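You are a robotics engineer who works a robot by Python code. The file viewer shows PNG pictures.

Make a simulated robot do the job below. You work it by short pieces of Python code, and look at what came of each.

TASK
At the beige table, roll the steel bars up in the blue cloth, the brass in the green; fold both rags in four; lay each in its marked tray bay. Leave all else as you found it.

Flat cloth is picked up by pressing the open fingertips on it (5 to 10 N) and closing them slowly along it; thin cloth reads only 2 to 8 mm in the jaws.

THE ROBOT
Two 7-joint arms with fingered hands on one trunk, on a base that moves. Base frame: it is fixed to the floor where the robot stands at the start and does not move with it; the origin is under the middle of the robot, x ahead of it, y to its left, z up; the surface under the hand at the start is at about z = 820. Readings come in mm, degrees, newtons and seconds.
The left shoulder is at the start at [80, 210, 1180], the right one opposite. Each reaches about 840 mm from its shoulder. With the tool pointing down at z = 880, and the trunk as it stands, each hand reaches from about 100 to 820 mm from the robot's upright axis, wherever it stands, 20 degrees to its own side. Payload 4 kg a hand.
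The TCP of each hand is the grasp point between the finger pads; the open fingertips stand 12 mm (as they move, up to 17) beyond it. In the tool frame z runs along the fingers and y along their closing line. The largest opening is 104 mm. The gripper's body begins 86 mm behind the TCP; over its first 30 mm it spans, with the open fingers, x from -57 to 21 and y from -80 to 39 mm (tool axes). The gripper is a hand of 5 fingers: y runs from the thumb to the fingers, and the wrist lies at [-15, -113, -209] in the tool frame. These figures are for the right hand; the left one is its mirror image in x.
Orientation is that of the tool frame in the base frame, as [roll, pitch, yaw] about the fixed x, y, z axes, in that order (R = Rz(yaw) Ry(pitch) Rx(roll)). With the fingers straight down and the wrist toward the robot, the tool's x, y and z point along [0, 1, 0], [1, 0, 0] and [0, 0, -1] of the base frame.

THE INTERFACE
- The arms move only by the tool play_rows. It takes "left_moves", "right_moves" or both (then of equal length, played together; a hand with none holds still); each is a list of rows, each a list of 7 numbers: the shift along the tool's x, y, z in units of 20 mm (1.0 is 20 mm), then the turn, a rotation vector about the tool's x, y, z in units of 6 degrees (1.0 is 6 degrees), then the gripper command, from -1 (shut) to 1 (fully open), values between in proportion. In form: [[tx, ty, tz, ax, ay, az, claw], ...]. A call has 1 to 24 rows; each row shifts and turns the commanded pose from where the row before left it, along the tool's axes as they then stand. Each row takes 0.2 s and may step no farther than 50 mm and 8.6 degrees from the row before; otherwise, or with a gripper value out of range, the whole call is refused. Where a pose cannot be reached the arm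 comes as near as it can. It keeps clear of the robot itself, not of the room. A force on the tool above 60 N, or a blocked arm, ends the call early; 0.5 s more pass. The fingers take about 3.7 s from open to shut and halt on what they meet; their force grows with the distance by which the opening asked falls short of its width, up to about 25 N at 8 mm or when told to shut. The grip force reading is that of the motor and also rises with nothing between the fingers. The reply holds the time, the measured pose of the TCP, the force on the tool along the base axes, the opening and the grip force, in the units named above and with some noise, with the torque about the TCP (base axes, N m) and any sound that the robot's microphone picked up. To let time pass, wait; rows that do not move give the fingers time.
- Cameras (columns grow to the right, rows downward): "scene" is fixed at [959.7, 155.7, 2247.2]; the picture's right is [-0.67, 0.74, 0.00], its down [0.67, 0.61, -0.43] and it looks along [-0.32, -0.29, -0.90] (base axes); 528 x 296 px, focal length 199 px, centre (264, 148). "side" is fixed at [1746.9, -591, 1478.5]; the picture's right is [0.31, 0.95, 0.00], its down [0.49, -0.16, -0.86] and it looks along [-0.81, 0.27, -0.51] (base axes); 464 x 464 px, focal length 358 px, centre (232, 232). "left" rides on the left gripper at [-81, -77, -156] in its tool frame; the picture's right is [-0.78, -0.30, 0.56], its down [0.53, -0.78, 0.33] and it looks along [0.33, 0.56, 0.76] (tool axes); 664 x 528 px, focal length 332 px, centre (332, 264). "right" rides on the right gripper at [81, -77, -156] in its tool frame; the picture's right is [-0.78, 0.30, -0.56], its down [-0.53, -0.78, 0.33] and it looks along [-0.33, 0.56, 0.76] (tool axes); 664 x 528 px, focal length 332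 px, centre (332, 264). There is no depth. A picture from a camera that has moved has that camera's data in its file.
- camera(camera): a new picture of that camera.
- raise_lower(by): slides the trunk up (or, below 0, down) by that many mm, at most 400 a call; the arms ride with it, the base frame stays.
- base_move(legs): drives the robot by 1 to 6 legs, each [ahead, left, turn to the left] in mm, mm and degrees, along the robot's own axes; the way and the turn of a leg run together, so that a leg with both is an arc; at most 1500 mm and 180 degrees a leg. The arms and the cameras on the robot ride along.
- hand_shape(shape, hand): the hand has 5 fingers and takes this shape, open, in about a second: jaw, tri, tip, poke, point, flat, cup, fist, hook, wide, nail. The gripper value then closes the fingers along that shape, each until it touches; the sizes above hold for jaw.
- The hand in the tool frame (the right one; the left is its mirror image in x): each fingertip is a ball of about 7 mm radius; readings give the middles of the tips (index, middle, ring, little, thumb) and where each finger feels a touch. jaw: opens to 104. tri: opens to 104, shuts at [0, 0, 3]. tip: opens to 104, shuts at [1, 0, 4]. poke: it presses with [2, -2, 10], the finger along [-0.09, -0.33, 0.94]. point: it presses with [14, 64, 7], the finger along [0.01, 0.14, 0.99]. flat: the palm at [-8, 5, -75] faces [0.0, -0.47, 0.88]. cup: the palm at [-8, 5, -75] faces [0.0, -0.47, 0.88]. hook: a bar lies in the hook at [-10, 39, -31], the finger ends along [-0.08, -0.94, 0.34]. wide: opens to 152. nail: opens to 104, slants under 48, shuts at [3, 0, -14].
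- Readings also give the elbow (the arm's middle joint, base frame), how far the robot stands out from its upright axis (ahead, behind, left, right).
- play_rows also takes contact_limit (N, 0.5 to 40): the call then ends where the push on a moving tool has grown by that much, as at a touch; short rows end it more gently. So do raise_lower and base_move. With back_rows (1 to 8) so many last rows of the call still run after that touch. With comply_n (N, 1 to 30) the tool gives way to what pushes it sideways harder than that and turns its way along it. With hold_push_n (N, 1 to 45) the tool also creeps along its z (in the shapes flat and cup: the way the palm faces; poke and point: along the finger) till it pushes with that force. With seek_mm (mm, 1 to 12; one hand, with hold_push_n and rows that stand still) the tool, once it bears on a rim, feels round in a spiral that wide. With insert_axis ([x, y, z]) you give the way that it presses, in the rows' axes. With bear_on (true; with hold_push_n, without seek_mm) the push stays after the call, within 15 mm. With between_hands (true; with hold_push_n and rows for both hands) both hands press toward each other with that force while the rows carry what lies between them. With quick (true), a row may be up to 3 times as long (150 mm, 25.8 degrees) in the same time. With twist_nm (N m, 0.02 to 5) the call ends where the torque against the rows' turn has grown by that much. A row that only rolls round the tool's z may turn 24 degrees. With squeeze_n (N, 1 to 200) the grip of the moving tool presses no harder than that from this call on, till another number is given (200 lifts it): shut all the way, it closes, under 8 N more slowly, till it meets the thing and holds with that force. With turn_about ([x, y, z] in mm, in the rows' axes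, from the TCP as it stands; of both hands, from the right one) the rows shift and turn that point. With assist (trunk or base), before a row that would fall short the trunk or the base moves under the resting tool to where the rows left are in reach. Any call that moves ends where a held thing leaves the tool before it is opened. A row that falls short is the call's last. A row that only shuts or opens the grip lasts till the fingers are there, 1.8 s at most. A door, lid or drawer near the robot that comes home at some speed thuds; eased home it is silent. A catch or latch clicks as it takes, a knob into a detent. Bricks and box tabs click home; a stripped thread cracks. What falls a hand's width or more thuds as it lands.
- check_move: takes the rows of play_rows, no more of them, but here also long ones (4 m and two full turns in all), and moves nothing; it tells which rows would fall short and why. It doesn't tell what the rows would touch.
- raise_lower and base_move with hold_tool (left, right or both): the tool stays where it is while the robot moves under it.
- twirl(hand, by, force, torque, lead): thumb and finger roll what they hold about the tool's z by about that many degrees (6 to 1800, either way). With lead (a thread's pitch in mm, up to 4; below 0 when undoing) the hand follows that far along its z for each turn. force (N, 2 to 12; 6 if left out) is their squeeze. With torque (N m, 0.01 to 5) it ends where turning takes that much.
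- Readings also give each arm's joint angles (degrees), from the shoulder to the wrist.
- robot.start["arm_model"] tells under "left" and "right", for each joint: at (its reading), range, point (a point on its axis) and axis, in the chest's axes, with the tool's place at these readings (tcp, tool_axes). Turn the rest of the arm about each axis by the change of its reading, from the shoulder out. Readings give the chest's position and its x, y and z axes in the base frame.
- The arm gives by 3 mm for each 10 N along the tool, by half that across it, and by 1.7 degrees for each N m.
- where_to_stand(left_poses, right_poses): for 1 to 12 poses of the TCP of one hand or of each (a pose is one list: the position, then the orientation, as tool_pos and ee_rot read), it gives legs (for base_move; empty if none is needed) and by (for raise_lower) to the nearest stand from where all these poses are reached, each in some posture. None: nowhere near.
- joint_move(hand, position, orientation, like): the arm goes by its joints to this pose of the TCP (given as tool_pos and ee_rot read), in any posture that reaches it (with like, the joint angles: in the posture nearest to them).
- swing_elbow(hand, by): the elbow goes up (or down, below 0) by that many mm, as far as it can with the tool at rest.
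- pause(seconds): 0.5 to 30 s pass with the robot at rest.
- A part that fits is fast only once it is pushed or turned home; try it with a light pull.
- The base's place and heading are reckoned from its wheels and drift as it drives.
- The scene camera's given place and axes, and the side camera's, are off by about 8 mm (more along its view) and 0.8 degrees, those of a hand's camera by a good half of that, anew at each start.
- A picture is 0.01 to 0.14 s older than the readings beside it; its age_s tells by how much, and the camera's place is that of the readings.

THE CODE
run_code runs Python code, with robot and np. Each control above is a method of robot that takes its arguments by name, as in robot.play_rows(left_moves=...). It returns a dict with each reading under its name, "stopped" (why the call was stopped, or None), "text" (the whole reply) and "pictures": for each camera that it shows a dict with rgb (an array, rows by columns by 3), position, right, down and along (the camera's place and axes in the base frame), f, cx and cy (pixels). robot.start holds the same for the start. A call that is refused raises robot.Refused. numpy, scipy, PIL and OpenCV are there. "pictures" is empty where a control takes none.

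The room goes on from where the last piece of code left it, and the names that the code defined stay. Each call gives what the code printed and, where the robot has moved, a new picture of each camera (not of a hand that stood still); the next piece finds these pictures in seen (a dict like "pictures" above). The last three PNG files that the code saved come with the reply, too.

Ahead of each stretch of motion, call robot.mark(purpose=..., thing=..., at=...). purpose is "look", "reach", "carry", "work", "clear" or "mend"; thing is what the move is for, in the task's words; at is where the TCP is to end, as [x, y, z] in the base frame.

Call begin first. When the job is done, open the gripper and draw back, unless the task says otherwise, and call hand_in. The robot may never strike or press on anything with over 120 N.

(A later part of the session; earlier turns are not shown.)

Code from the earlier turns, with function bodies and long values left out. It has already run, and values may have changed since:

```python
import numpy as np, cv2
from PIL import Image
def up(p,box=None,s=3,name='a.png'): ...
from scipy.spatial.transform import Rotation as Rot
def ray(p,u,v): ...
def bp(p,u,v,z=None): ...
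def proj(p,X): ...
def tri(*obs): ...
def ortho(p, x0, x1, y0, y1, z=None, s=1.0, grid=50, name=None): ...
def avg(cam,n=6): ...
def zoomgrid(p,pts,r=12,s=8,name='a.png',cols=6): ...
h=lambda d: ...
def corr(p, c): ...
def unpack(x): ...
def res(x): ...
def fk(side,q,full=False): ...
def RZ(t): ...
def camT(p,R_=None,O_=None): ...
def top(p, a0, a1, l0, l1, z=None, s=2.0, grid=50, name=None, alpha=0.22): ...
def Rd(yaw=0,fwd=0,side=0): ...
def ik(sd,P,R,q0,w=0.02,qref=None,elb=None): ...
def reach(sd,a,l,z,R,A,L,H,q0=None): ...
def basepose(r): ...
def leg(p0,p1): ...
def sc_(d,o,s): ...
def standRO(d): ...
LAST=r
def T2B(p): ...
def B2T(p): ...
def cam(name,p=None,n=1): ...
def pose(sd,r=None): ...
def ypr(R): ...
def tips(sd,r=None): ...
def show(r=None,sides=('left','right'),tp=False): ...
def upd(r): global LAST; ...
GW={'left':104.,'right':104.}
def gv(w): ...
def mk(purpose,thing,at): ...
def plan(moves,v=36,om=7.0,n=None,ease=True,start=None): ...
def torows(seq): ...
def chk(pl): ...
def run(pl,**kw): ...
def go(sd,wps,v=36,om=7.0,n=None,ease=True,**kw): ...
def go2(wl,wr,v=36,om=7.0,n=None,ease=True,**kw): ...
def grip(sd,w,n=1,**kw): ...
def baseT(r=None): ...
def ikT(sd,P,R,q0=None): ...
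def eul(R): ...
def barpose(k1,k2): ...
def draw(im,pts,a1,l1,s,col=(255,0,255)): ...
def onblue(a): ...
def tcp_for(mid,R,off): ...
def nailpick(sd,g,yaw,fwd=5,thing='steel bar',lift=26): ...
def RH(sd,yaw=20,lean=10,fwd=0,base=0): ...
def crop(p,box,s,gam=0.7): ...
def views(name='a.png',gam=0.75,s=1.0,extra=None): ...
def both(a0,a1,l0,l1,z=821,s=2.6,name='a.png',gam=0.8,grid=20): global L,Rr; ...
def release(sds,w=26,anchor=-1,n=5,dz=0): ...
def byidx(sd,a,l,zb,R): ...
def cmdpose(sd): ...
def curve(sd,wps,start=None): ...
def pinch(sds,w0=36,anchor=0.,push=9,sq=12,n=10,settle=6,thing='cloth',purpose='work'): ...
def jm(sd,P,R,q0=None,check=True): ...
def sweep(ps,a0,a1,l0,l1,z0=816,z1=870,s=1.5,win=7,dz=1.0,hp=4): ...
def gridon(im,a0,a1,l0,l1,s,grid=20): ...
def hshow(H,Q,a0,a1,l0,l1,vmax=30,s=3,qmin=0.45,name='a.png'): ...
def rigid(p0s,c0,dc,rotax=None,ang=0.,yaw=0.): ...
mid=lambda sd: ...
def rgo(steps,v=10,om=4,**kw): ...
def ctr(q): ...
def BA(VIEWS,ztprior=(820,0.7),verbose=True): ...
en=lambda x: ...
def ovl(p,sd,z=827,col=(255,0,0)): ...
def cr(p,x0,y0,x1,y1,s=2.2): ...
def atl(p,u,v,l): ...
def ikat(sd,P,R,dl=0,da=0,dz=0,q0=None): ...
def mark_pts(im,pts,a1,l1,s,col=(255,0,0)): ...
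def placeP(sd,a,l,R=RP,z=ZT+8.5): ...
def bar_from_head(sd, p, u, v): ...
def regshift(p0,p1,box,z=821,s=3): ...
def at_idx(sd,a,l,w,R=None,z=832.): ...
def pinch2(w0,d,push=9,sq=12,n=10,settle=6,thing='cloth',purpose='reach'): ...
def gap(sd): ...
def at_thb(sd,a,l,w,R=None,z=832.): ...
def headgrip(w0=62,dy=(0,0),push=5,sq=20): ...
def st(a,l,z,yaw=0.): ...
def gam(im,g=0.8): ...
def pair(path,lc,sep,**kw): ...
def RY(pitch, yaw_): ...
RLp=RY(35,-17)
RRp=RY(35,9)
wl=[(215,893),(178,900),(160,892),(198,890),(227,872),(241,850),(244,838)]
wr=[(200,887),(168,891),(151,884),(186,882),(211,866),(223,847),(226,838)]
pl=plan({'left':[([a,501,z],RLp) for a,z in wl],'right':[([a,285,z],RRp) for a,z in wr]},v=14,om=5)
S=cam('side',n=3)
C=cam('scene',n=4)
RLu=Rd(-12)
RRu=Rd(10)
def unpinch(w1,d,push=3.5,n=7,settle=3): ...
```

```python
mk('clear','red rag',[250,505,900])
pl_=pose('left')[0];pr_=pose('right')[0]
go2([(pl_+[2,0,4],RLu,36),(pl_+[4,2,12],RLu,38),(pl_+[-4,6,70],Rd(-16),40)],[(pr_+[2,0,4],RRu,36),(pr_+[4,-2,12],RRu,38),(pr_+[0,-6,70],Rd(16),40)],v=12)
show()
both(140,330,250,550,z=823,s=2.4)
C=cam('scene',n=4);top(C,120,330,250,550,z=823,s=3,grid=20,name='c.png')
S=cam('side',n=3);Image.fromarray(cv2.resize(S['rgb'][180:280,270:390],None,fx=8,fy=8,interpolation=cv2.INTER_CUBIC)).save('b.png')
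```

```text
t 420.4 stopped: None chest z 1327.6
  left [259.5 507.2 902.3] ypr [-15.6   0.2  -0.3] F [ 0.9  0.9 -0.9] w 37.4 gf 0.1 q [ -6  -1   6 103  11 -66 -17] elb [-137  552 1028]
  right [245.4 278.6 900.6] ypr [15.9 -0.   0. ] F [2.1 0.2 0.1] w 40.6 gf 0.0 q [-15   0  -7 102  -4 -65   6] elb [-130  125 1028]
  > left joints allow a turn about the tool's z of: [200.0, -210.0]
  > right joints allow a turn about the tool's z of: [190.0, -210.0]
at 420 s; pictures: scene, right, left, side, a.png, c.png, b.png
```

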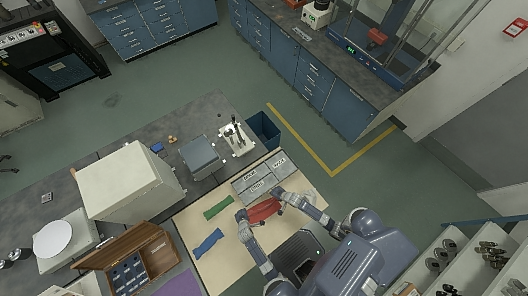

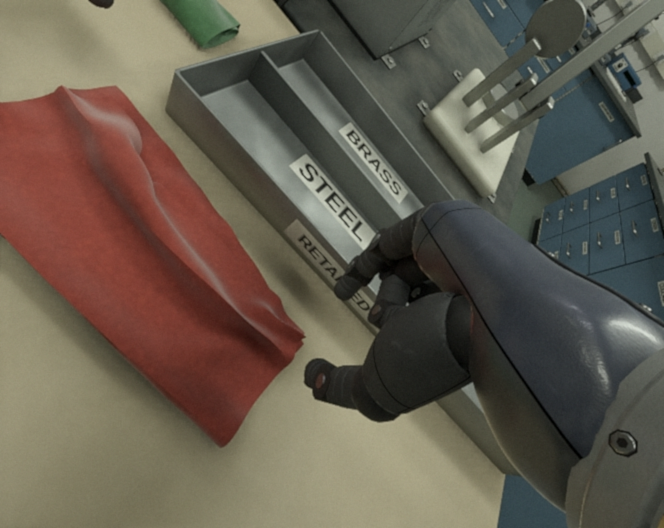

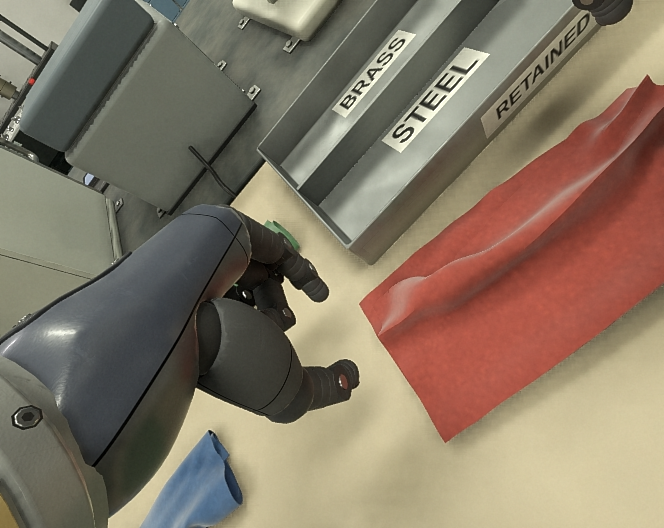

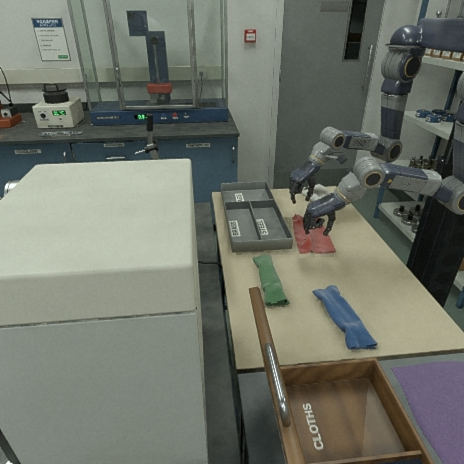

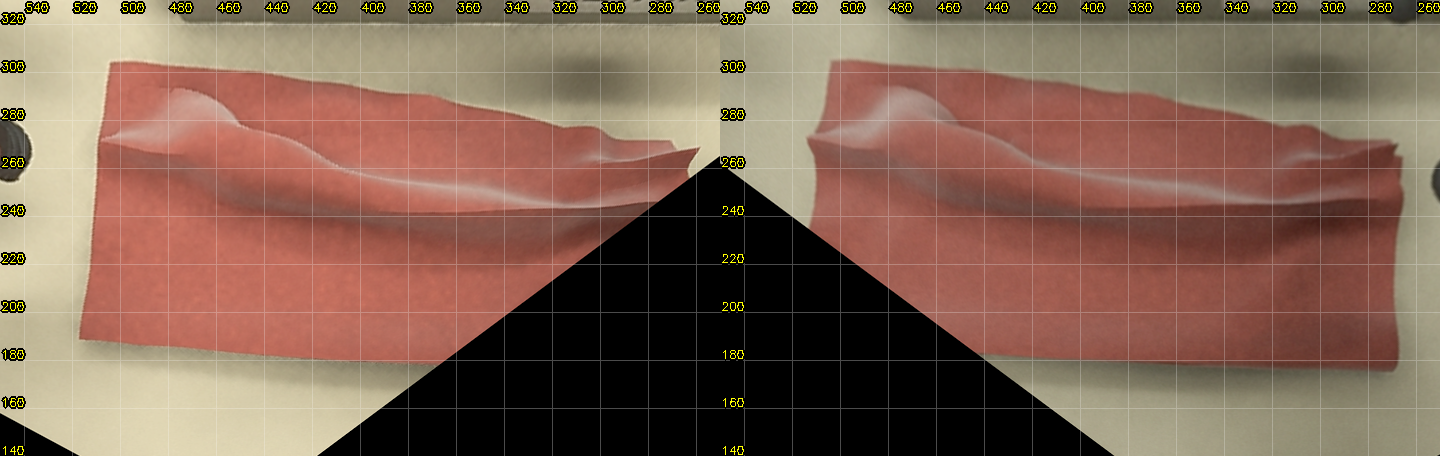

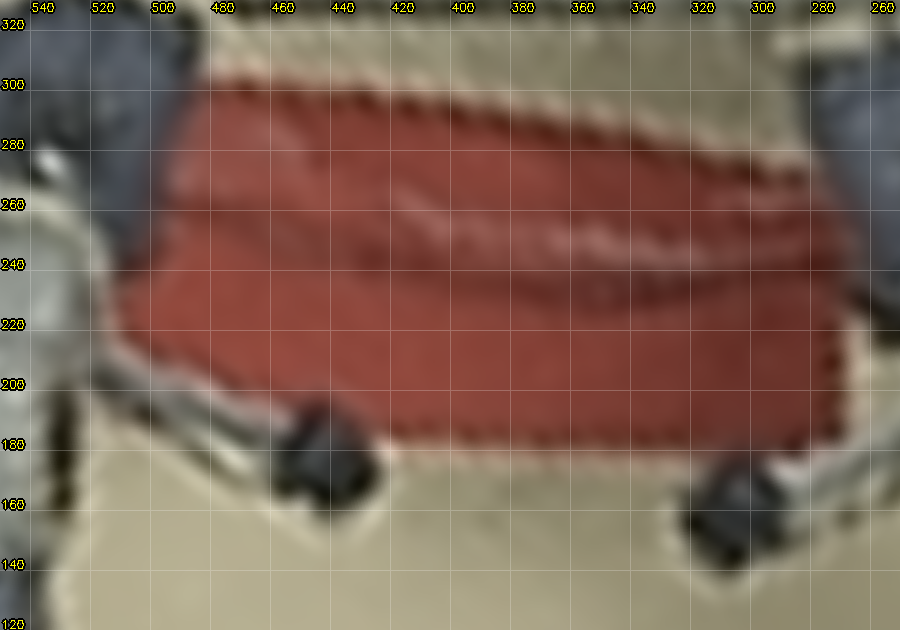

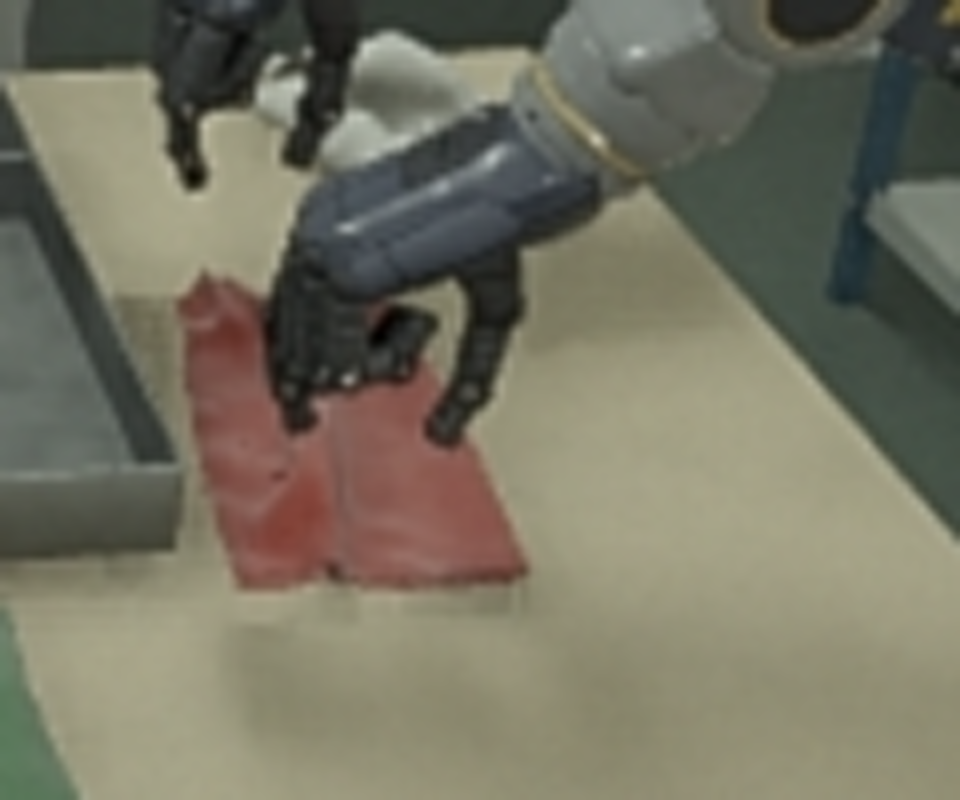

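```python
L=cam('left',n=8);Rr=cam('right',n=8)
def enh(im,k=3.0):
    g=im.astype(np.float32);b=cv2.GaussianBlur(g,(0,0),12);return np.clip(b+(g-b)*k,0,255).astype(np.uint8)
Image.fromarray(np.vstack([enh(gam(top(X,165,320,255,530,z=823,s=4.2,grid=0))) for X in(L,Rr)])).save('a.png')
H,Q=sweep([L,Rr],165,320,255,530,z0=816,z1=855,win=6,hp=2)
hshow(H,Q,165,320,255,530,vmax=25,s=4.2,qmin=0.35,name='b.png');
```

```text
at 420 s; pictures: a.png, b.png
```

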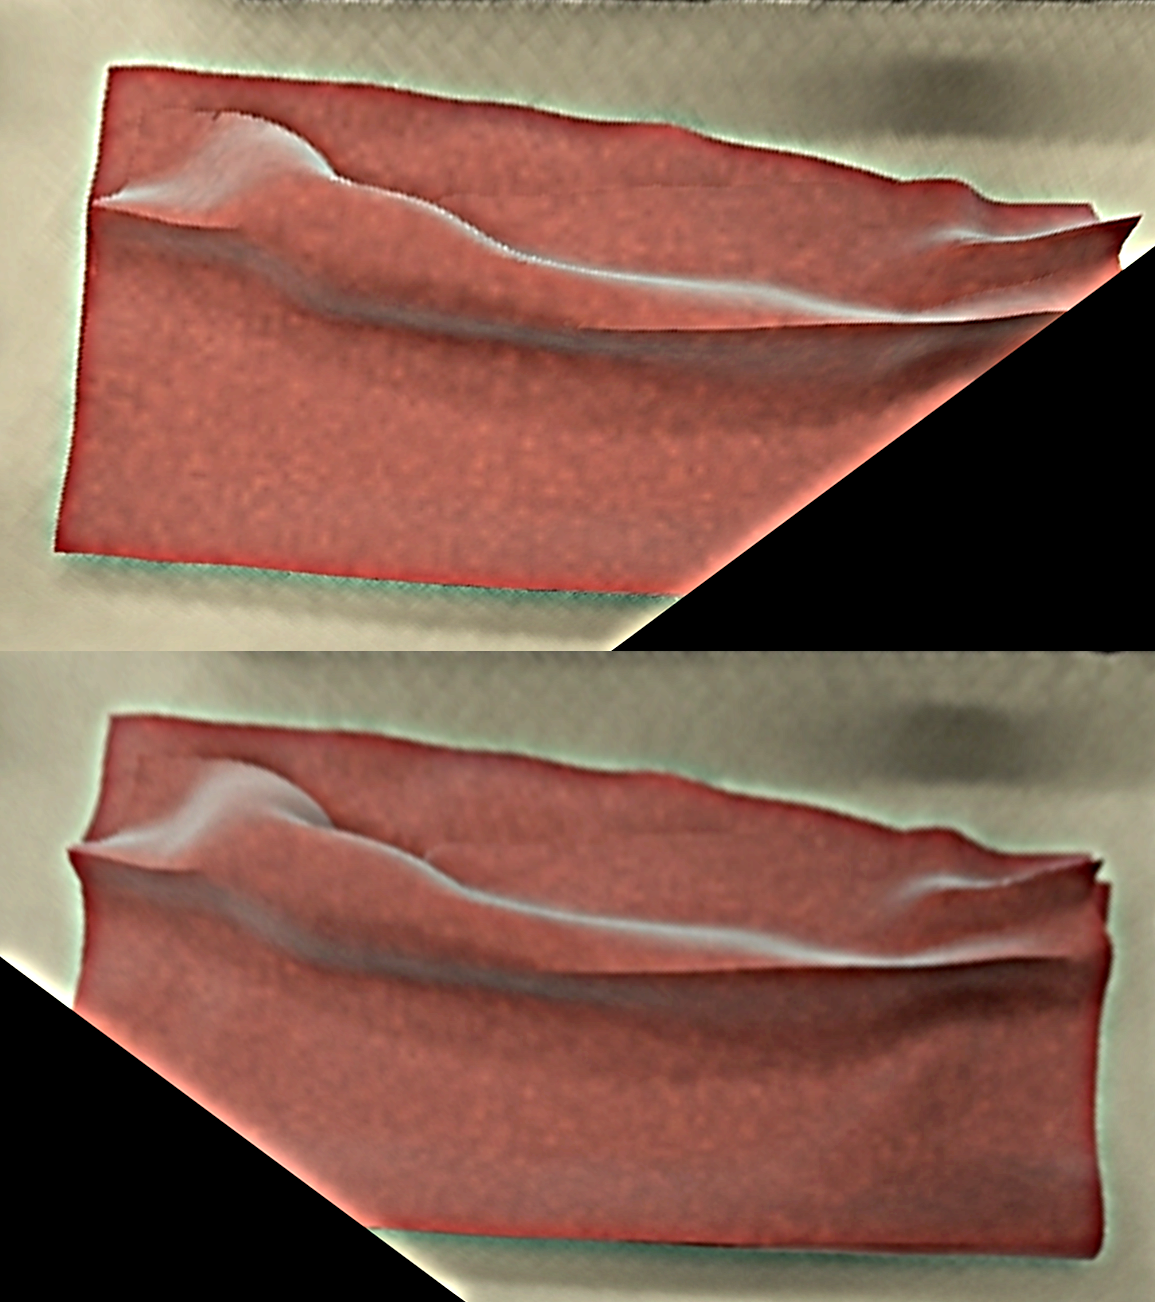

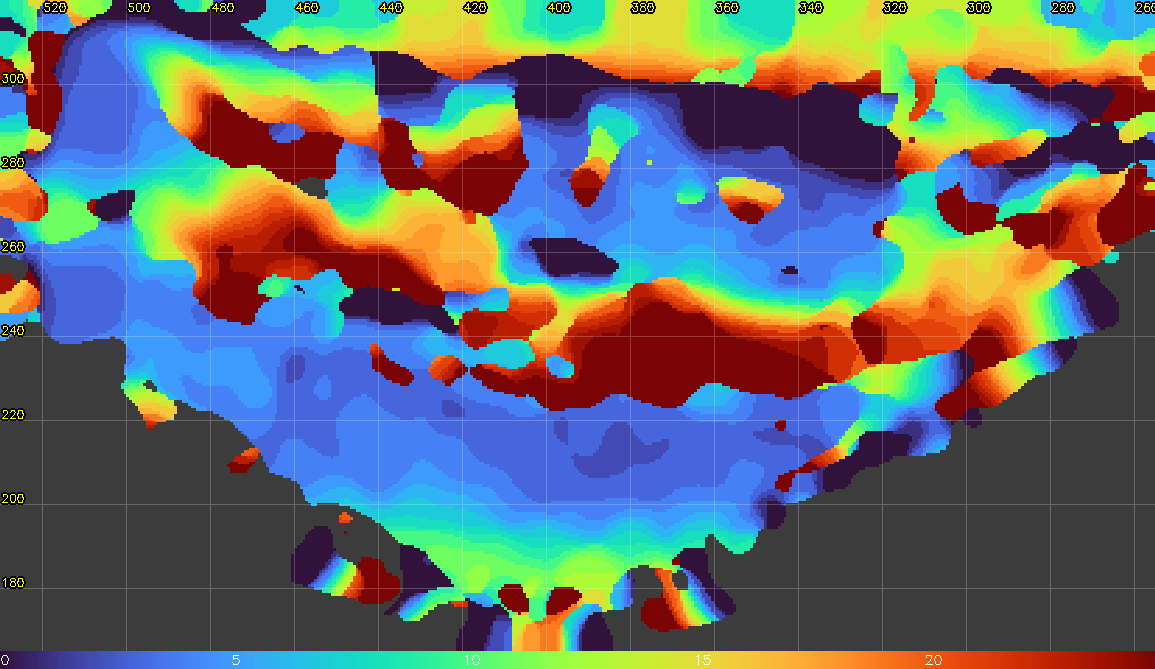

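```python
ql=np.array(LAST['left_joint angles']);qr=np.array(LAST['right_joint angles'])
for nm,tests in[('R near / L far',[('right',(187,390,832),90),('left',(280,390,832),-90),('right',(187,330,955),90),('left',(280,330,955),-90),('right',(195,205,840),90),('left',(288,205,840),-90)]),
                ('L near / R far',[('left',(187,390,832),-90),('right',(280,390,832),90),('left',(187,330,955),-90),('right',(280,330,955),90),('left',(195,205,840),-90),('right',(288,205,840),90)])]:
    print(nm)
    for dz in(0,-60):
        for sd,P,y in tests: print('  ',dz,sd,P,ikat(sd,P,Rd(y),dz=dz,q0=np.array([-15,25,0,85,35,-85,-65.])))
```

```text
R near / L far
   0 right (187, 390, 832) ([-21, 13, -4, 76, 36, -74, -70], np.float64(0.0), [-70, 148, 1031])
   0 left (280, 390, 832) ([-7, 25, 1, 59, 37, -82, -88], np.float64(0.0), [-4, 538, 1048])
   0 right (187, 330, 955) ([-14, 15, -1, 98, 36, -99, -65], np.float64(0.0), [-59, 146, 1033])
   0 left (280, 330, 955) ([-14, 32, -1, 75, 36, -94, -68], np.float64(0.0), [23, 519, 1062])
   0 right (195, 205, 840) ([0, 9, 9, 81, 35, -95, -97], np.float64(0.0), [-87, 136, 1029])
   0 left (288, 205, 840) ([-29, 40, -2, 39, 37, -64, -72], np.float64(0.0), [45, 468, 1086])
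   -60 right (187, 390, 832) ([-21, 14, -5, 85, 34, -83, -64], np.float64(0.0), [-62, 151, 972])
   -60 left (280, 390, 832) ([-7, 26, 1, 70, 36, -91, -81], np.float64(0.0), [1, 538, 990])
   -60 right (187, 330, 955) ([-14, 21, -1, 103, 38, -108, -58], np.float64(0.0), [-28, 154, 981])
   -60 left (280, 330, 955) ([-14, 36, -1, 80, 37, -102, -62], np.float64(0.0), [44, 514, 1014])
   -60 right (195, 205, 840) ([0, 11, 8, 91, 36, -104, -90], np.float64(0.0), [-77, 136, 970])
   -60 left (288, 205, 840) ([-28, 40, -3, 51, 35, -73, -64], np.float64(0.0), [45, 471, 1025])
L near / R far
   0 left (187, 390, 832) ([-11, 7, 2, 81, 36, -84, -84], np.float64(0.0), [-95, 549, 1027])
   0 right (280, 390, 832) ([-19, 30, -2, 53, 37, -72, -78], np.float64(0.0), [13, 174, 1058])
   0 left (187, 330, 955) ([-17, 16, -3, 96, 35, -96, -61], np.float64(0.0), [-53, 535, 1034])
   0 right (280, 330, 955) ([-11, 30, -1, 76, 37, -96, -71], np.float64(0.0), [19, 159, 1060])
   0 left (195, 205, 840) ([-31, 23, -7, 64, 34, -66, -60], np.float64(0.0), [-27, 503, 1044])
   0 right (288, 205, 840) ([4, 27, 3, 59, 35, -91, -98], np.float64(0.0), [4, 126, 1052])
   -60 left (187, 390, 832) ([-11, 9, 2, 91, 36, -93, -77], np.float64(0.0), [-86, 547, 968])
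   -60 right (280, 390, 832) ([-18, 31, -2, 64, 36, -81, -71], np.float64(0.0), [15, 174, 1000])
   -60 left (187, 330, 955) ([-17, 22, -2, 101, 37, -106, -54], np.float64(0.0), [-23, 526, 982])
   -60 right (280, 330, 955) ([-11, 35, 0, 81, 38, -104, -65], np.float64(0.0), [41, 163, 1012])
   -60 left (195, 205, 840) ([-31, 24, -7, 74, 32, -75, -54], np.float64(0.0), [-21, 501, 986])
   -60 right (288, 205, 840) ([4, 28, 3, 69, 36, -99, -91], np.float64(0.0), [10, 126, 994])
at 420 s; pictures: none, as the robot has not moved
```

```python
RF={'left':Rd(-20),'right':Rd(14)}
PF={'left':at_thb('left',180.5,495,26,R=RF['left']),'right':at_thb('right',168.5,290,26,R=RF['right'])};print(PF)
mk('mend','red rag',PF['left'])
go2([(PF['left']+[8,0,30],RF['left'],26),(PF['left']+[0,0,0.5],RF['left'],26)],[(PF['right']+[8,0,30],RF['right'],26),(PF['right']+[0,0,0.5],RF['right'],26)],v=20)
for sd in PF: print(sd,tips(sd)[[0,4]].round(1))
pinch2({'left':26,'right':26},{sd:-0.9*13*RF[sd][:,1] for sd in PF},push=9,n=8,settle=5,thing='red rag',purpose='mend')
both(140,330,250,550,z=823,s=2.4)
```

```text
{'left': array([199.76369873, 487.98858706, 832.        ]), 'right': array([188.39106239, 294.95939886, 832.        ])}
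left [[217.5 480.1 828.5]
 [179.6 495.5 830. ]]
right [[207.8 299.9 828.6]
 [168.5 289.7 829.3]]
t 425.6 stopped: None chest z 1327.8
  left [190.6 490.3 830.8] ypr [-20.5   0.6   0.1] F [ 1.8 -4.6 10.4] w 12.2 gf 12.5 q [ -8 -16   4 101  14 -49 -22] elb [-212  565 1045]
    tips [[-0.9, 7.8, 2.1], [8.5, -1.8, -58.8], [25.0, -3.6, -66.5], [37.3, -4.8, -70.8], [-1.0, -8.1, 1.9]] low 1.8
  right [179.3 293.7 830.6] ypr [14.   0.9  0.2] F [ 3.4  0.3 11.2] w 9.3 gf 12.0 q [-18 -13 -12  98 -15 -50  21] elb [-191  101 1039]
    tips [[2.0, 6.4, 1.6], [-7.3, -3.6, -57.9], [-25.5, -4.3, -66.0], [-36.9, -5.6, -71.8], [1.3, -6.1, 1.3]] low 2.1
  > left_mean force: [-4.23, -1.14, 8.93]
  > left_touch: [-, -, -, -, [-3.7, -8.9, 10.6]]
  > right_mean force: [-0.32, -4.33, 9.61]
  > right_touch: [[6.1, 6.2, 11.1], -, -, -, [5.2, -8.6, 11.6]]
  > left joints allow a turn about the tool's z of: [210.0, -130.0]
  > right joints allow a turn about the tool's z of: [170.0, -210.0]
left [[197.6 486.7 828.8]
 [182.7 492.1 828.8]] gap 15.9
right [[185.1 297.2 829.1]
 [173.1 293.5 829.2]] gap 12.5
at 426 s; pictures: scene, right, left, side, a.png
```

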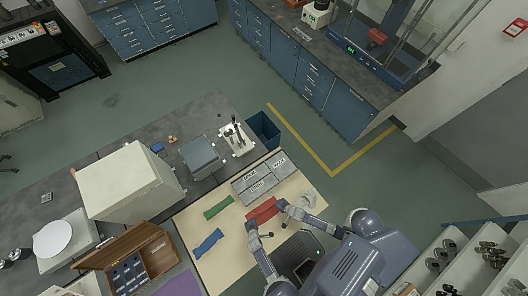

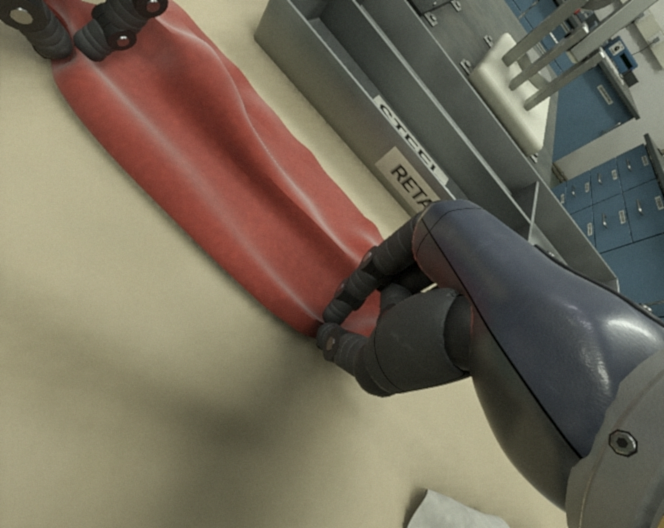

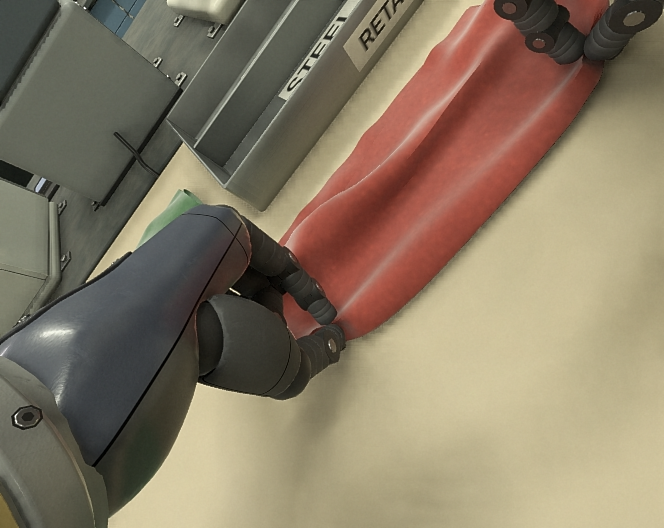

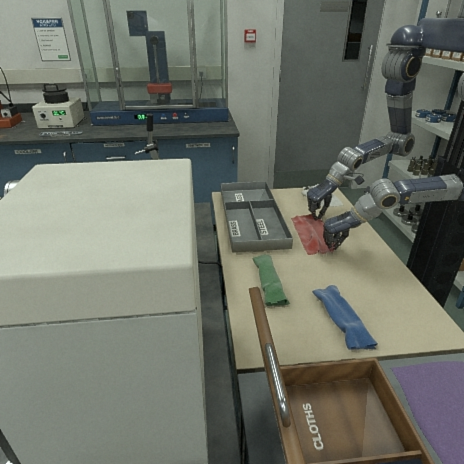

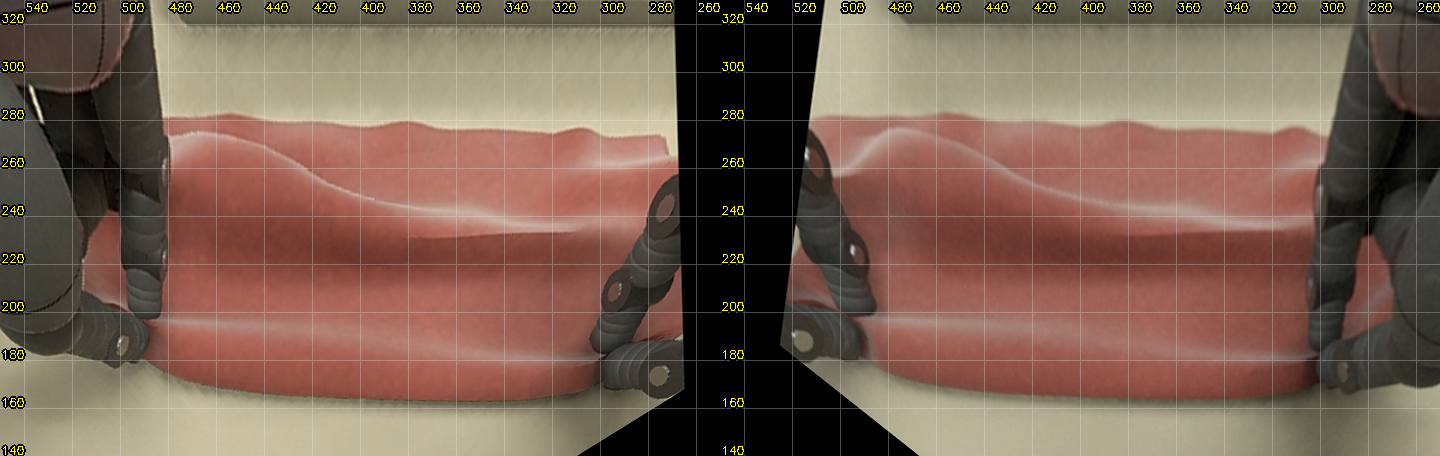

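```python
mk('mend','red rag',[285,490,836])
go2([([190,490,846],RF['left']),([188,490,900],Rd(-18)),([180,490,962],Rd(-17))],[([180,293.5,846],RF['right']),([181,293.5,900],Rd(16)),([180,293,962],Rd(17))],v=16)
show(tp=True);print(gap('left'),gap('right'))
S=cam('side',n=3);Image.fromarray(cv2.resize(S['rgb'][170:270,280:400],None,fx=8,fy=8,interpolation=cv2.INTER_CUBIC)).save('b.png')
```

```text
t 427.2 stopped: stopped in row 6 (right hand): the held thing left the tool; the commanded pose is now the measured one chest z 1327.6
  left [186.1 491.8 907.4] ypr [-17.7  -0.7   0.2] F [-1.5  0.1  2.3] w 11.8 gf 12.2 q [ -8 -15   3 115   9 -65 -14] elb [-206  563 1042]
    tips [[-0.9, 7.8, 2.1], [8.5, -1.8, -58.8], [25.0, -3.6, -66.5], [37.3, -4.8, -70.8], [-1.0, -8.1, 1.9]] low 78.2
  right [179.3 292.5 907.6] ypr [15.8 -0.7 -0.3] F [ 0.7 -0.4  0.3] w 0.0 gf 1.3 q [-19  -9 -12 112 -11 -67  15] elb [-176  106 1035]
    tips [[0.9, 7.7, 4.2], [-8.7, -4.1, -47.6], [-24.6, -7.3, -56.6], [-35.2, -8.4, -61.8], [0.0, -5.8, 2.5]] low 76.3
  > left joints allow a turn about the tool's z of: [90.0, -90.0]
  > right joints allow a turn about the tool's z of: [80.0, -230.0]
  > stopped in row 6 (right hand): the held thing left the tool; the commanded pose is now the measured one
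15.9 13.6
at 427 s; pictures: scene, right, left, side, b.png
```

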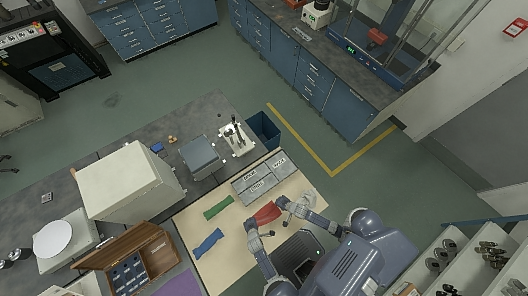

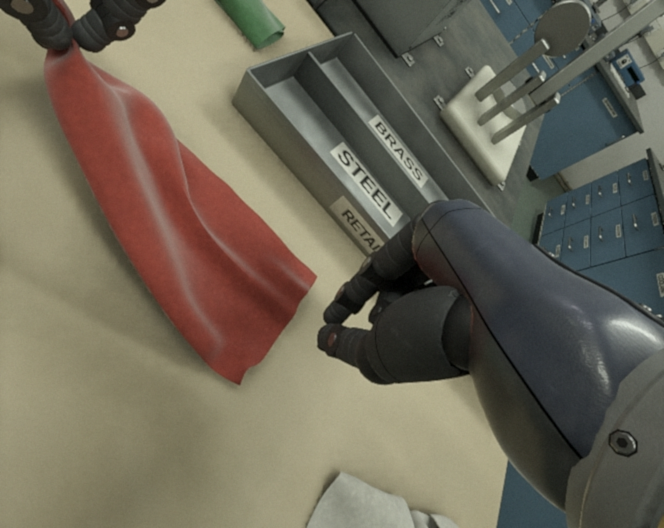

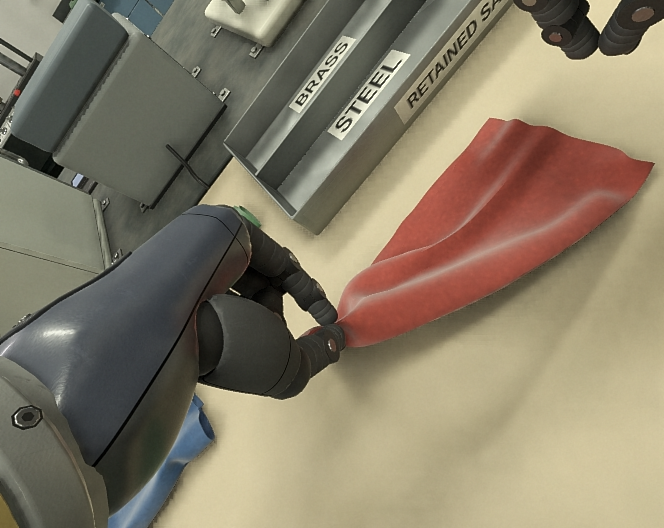

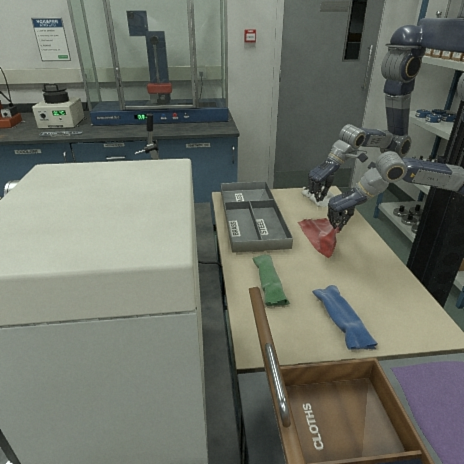

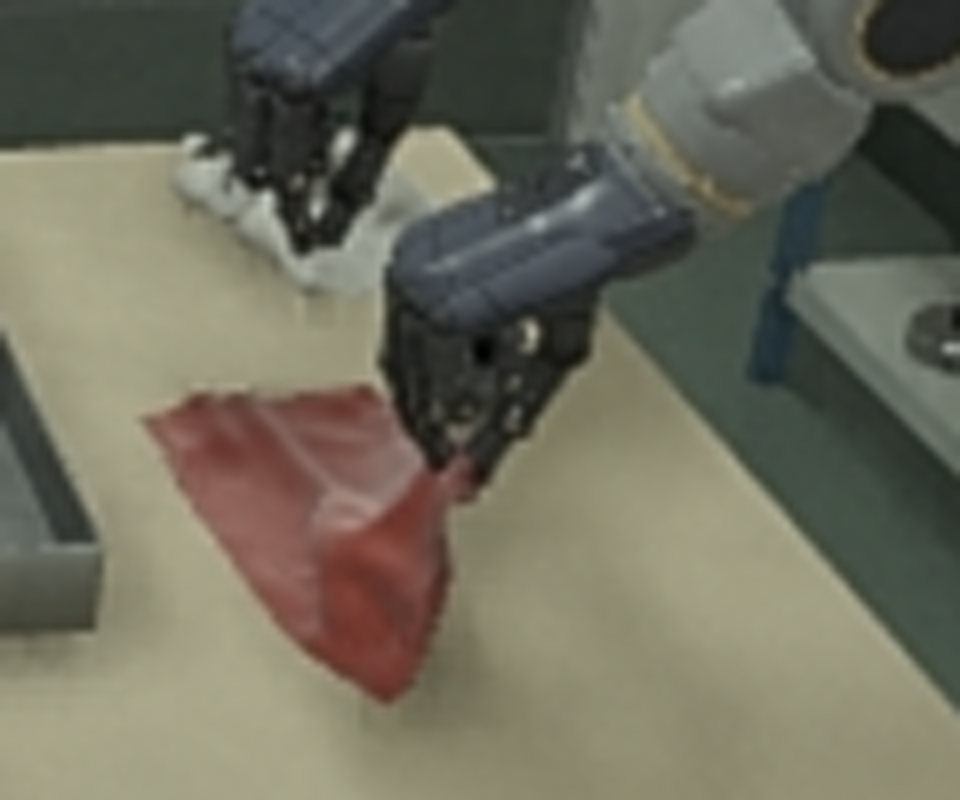

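```python
L=cam('left',n=6);Rr=cam('right',n=6)
Image.fromarray(np.hstack([enh(gam(top(X,140,310,260,440,z=824,s=4.2,grid=20)),2) for X in(L,Rr)])).save('a.png')
H,Q=sweep([L,Rr],140,310,260,440,z0=816,z1=885,win=6,hp=2)
hshow(H,Q,140,310,260,440,vmax=50,s=4.2,qmin=0.35,name='b.png')
print(tri((L,655,163),(Rr,239,385)),tri((L,490,118),(Rr,317,277)))
```

```text
(array([142.64864421, 298.90749081, 829.98660566]), [array([0.3, 0.2]), array([ 0.2, -0.2])]) (array([256.68293653, 303.93015598, 823.04182936]), [array([0.2, 0.2]), array([ 0.2, -0.1])])
at 427 s; pictures: a.png, b.png
```

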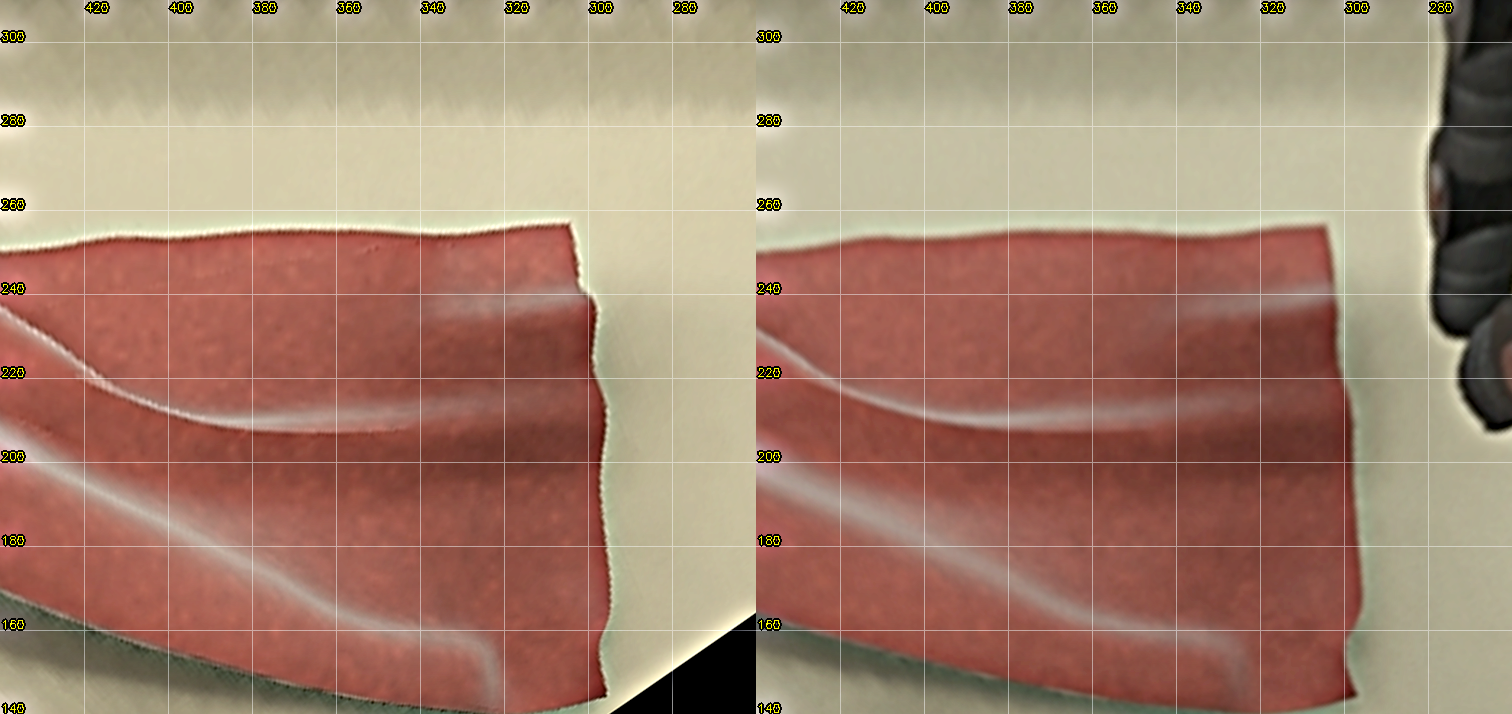

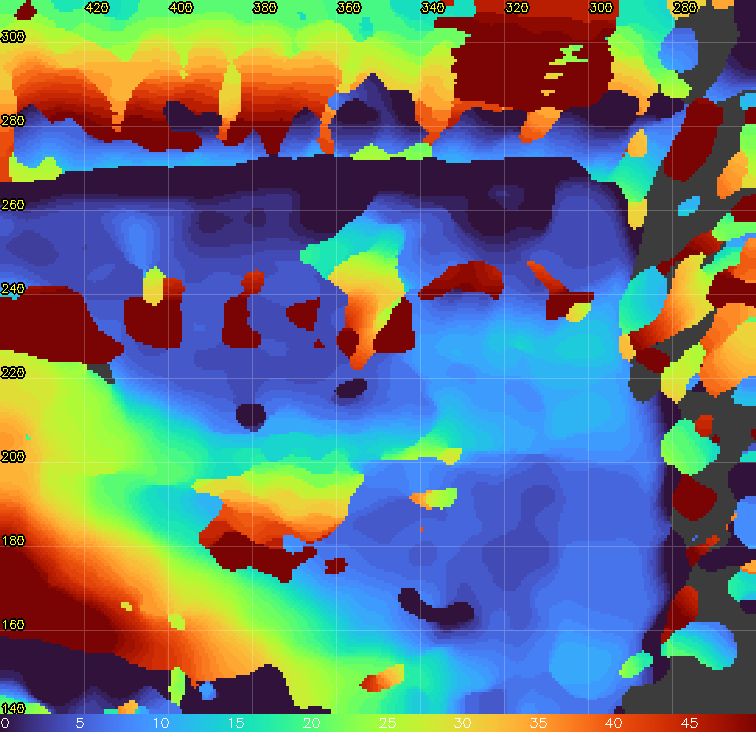

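```python
RFr=Rd(16);PFr=at_thb('right',132,331,36,R=RFr);print(PFr)
mk('mend','red rag',PFr)
GW['right']=0
go('right',[(PFr+[4,-10,44],RFr,36),(PFr+[0,0,22],RFr,36),(PFr+[0,0,0.5],RFr,36)],v=18)
print(tips('right')[[0,4]].round(1))
Rr0=cam('right')
pinch2({'right':36},{'right':-0.25*18*RFr[:,1]},push=9,n=9,settle=5,thing='red rag',purpose='mend')
L=cam('left');Rr=cam('right')
Image.fromarray(gam(np.hstack([cv2.resize(X['rgb'][225:445,200:420],None,fx=3.4,fy=3.4,interpolation=cv2.INTER_CUBIC) for X in(Rr0,Rr)]),0.7)).save('a.png')
```

```text
[156.51217325 338.02875257 832.        ]
[[180.7 343.8 828.1]
 [132.5 331.1 829.9]]
t 434.2 stopped: None chest z 1327.7
  right [154.3 337.7 830.3] ypr [15.8  0.7  0. ] F [4.  0.6 8.7] w 13.1 gf 12.7 q [-22 -11 -18  97 -22 -53  32] elb [-182   96 1037]
    tips [[2.4, 8.3, 2.4], [-7.8, -2.6, -58.9], [-25.4, -4.1, -65.8], [-37.3, -6.5, -69.9], [1.0, -7.0, 0.5]] low 1.0
  > left_mean force: [-1.55, -0.14, 1.61]
  > right_mean force: [0.02, -3.99, 8.9]
  > right_touch: [[3.6, 8.0, 10.4], -, -, -, [3.9, -10.7, 9.9]]
  > right joints allow a turn about the tool's z of: [100.0, -210.0]
right [[161.7 342.3 828. ]
 [147.3 336.8 829.7]] gap 15.5
at 434 s; pictures: scene, right, side, a.png
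```

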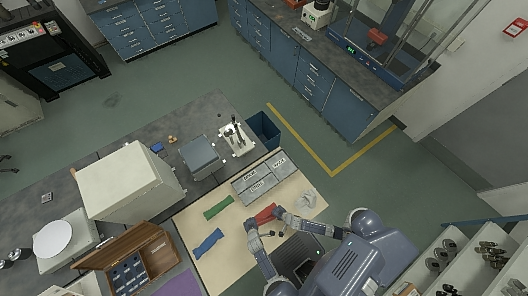

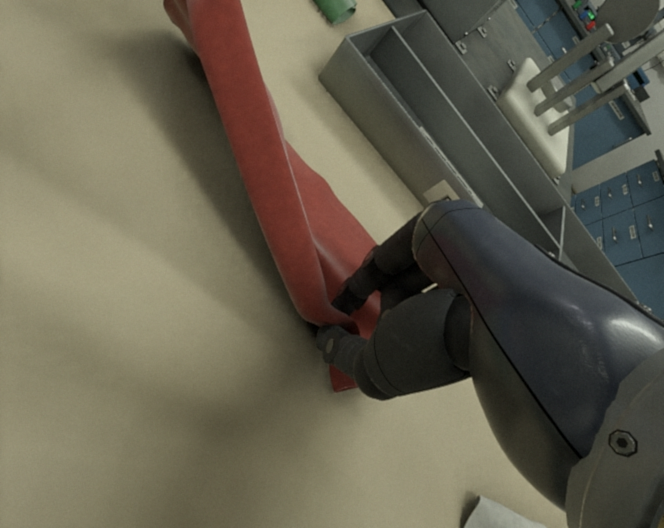

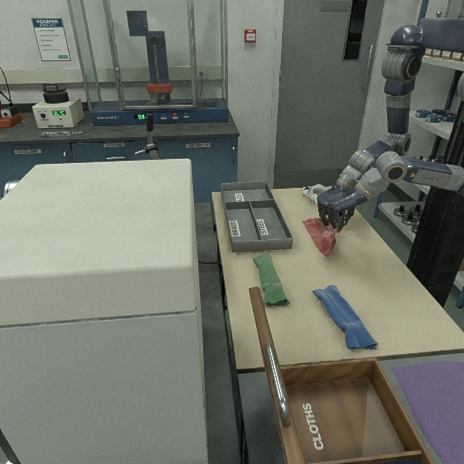

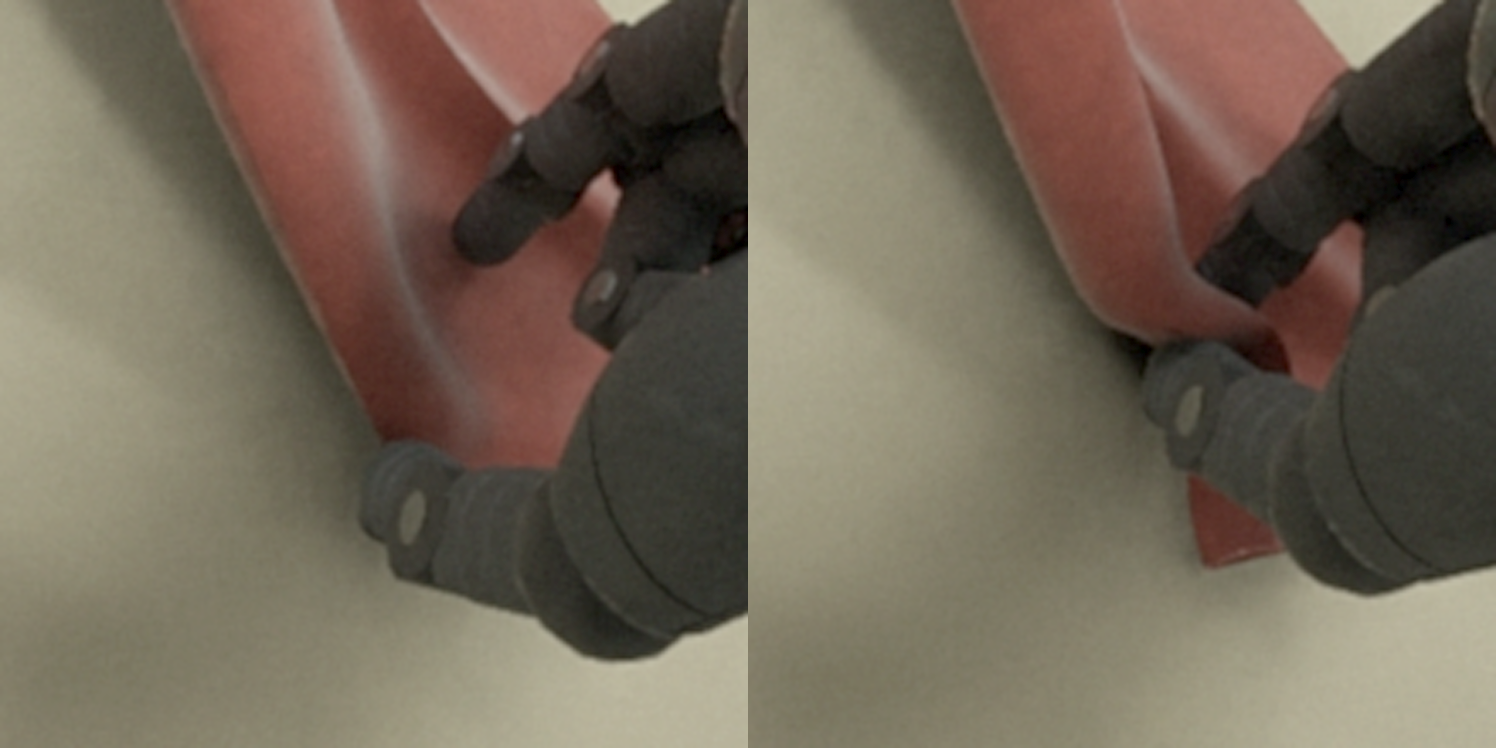

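```python
mk('mend','red rag',[285,490,840])
go2([([185,491.5,910],Rd(-20)),([180,491,935],Rd(-26)),([172,490,965],Rd(-27))],[([157,334,852],Rd(20)),([168,320,915],Rd(26)),([172,316,965],Rd(27))],v=18)
show(tp=True);print(gap('left'),gap('right'))
S=cam('side',n=3);Image.fromarray(cv2.resize(S['rgb'][170:270,280:400],None,fx=8,fy=8,interpolation=cv2.INTER_CUBIC)).save('b.png')
```

```text
t 436.7 stopped: None chest z 1327.6
  left [172.  490.  964.5] ypr [-26.7   0.    0. ] F [ 1.3 -0.8  0.1] w 11.8 gf 11.5 q [ -7 -12   7 125  17 -79 -24] elb [-192  559 1038]
    tips [[-0.9, 7.8, 2.1], [8.5, -1.8, -58.8], [25.0, -3.6, -66.5], [37.3, -4.8, -70.8], [-1.0, -8.1, 1.9]] low 135.4
  right [171.7 315.3 963.2] ypr [27.2 -0.5  0.1] F [3.9 0.2 1.4] w 8.0 gf 12.5 q [-20  -4 -11 119  -3 -78   4] elb [-148  115 1030]
    tips [[3.0, 8.0, 3.0], [-7.8, -2.6, -58.9], [-25.4, -4.1, -65.8], [-37.3, -6.5, -69.9], [2.1, -6.8, 2.1]] low 133.1
  > left joints allow a turn about the tool's z of: [60.0, -90.0]
  > right joints allow a turn about the tool's z of: [70.0, -230.0]
15.9 14.9
at 437 s; pictures: scene, right, left, side, b.png
```

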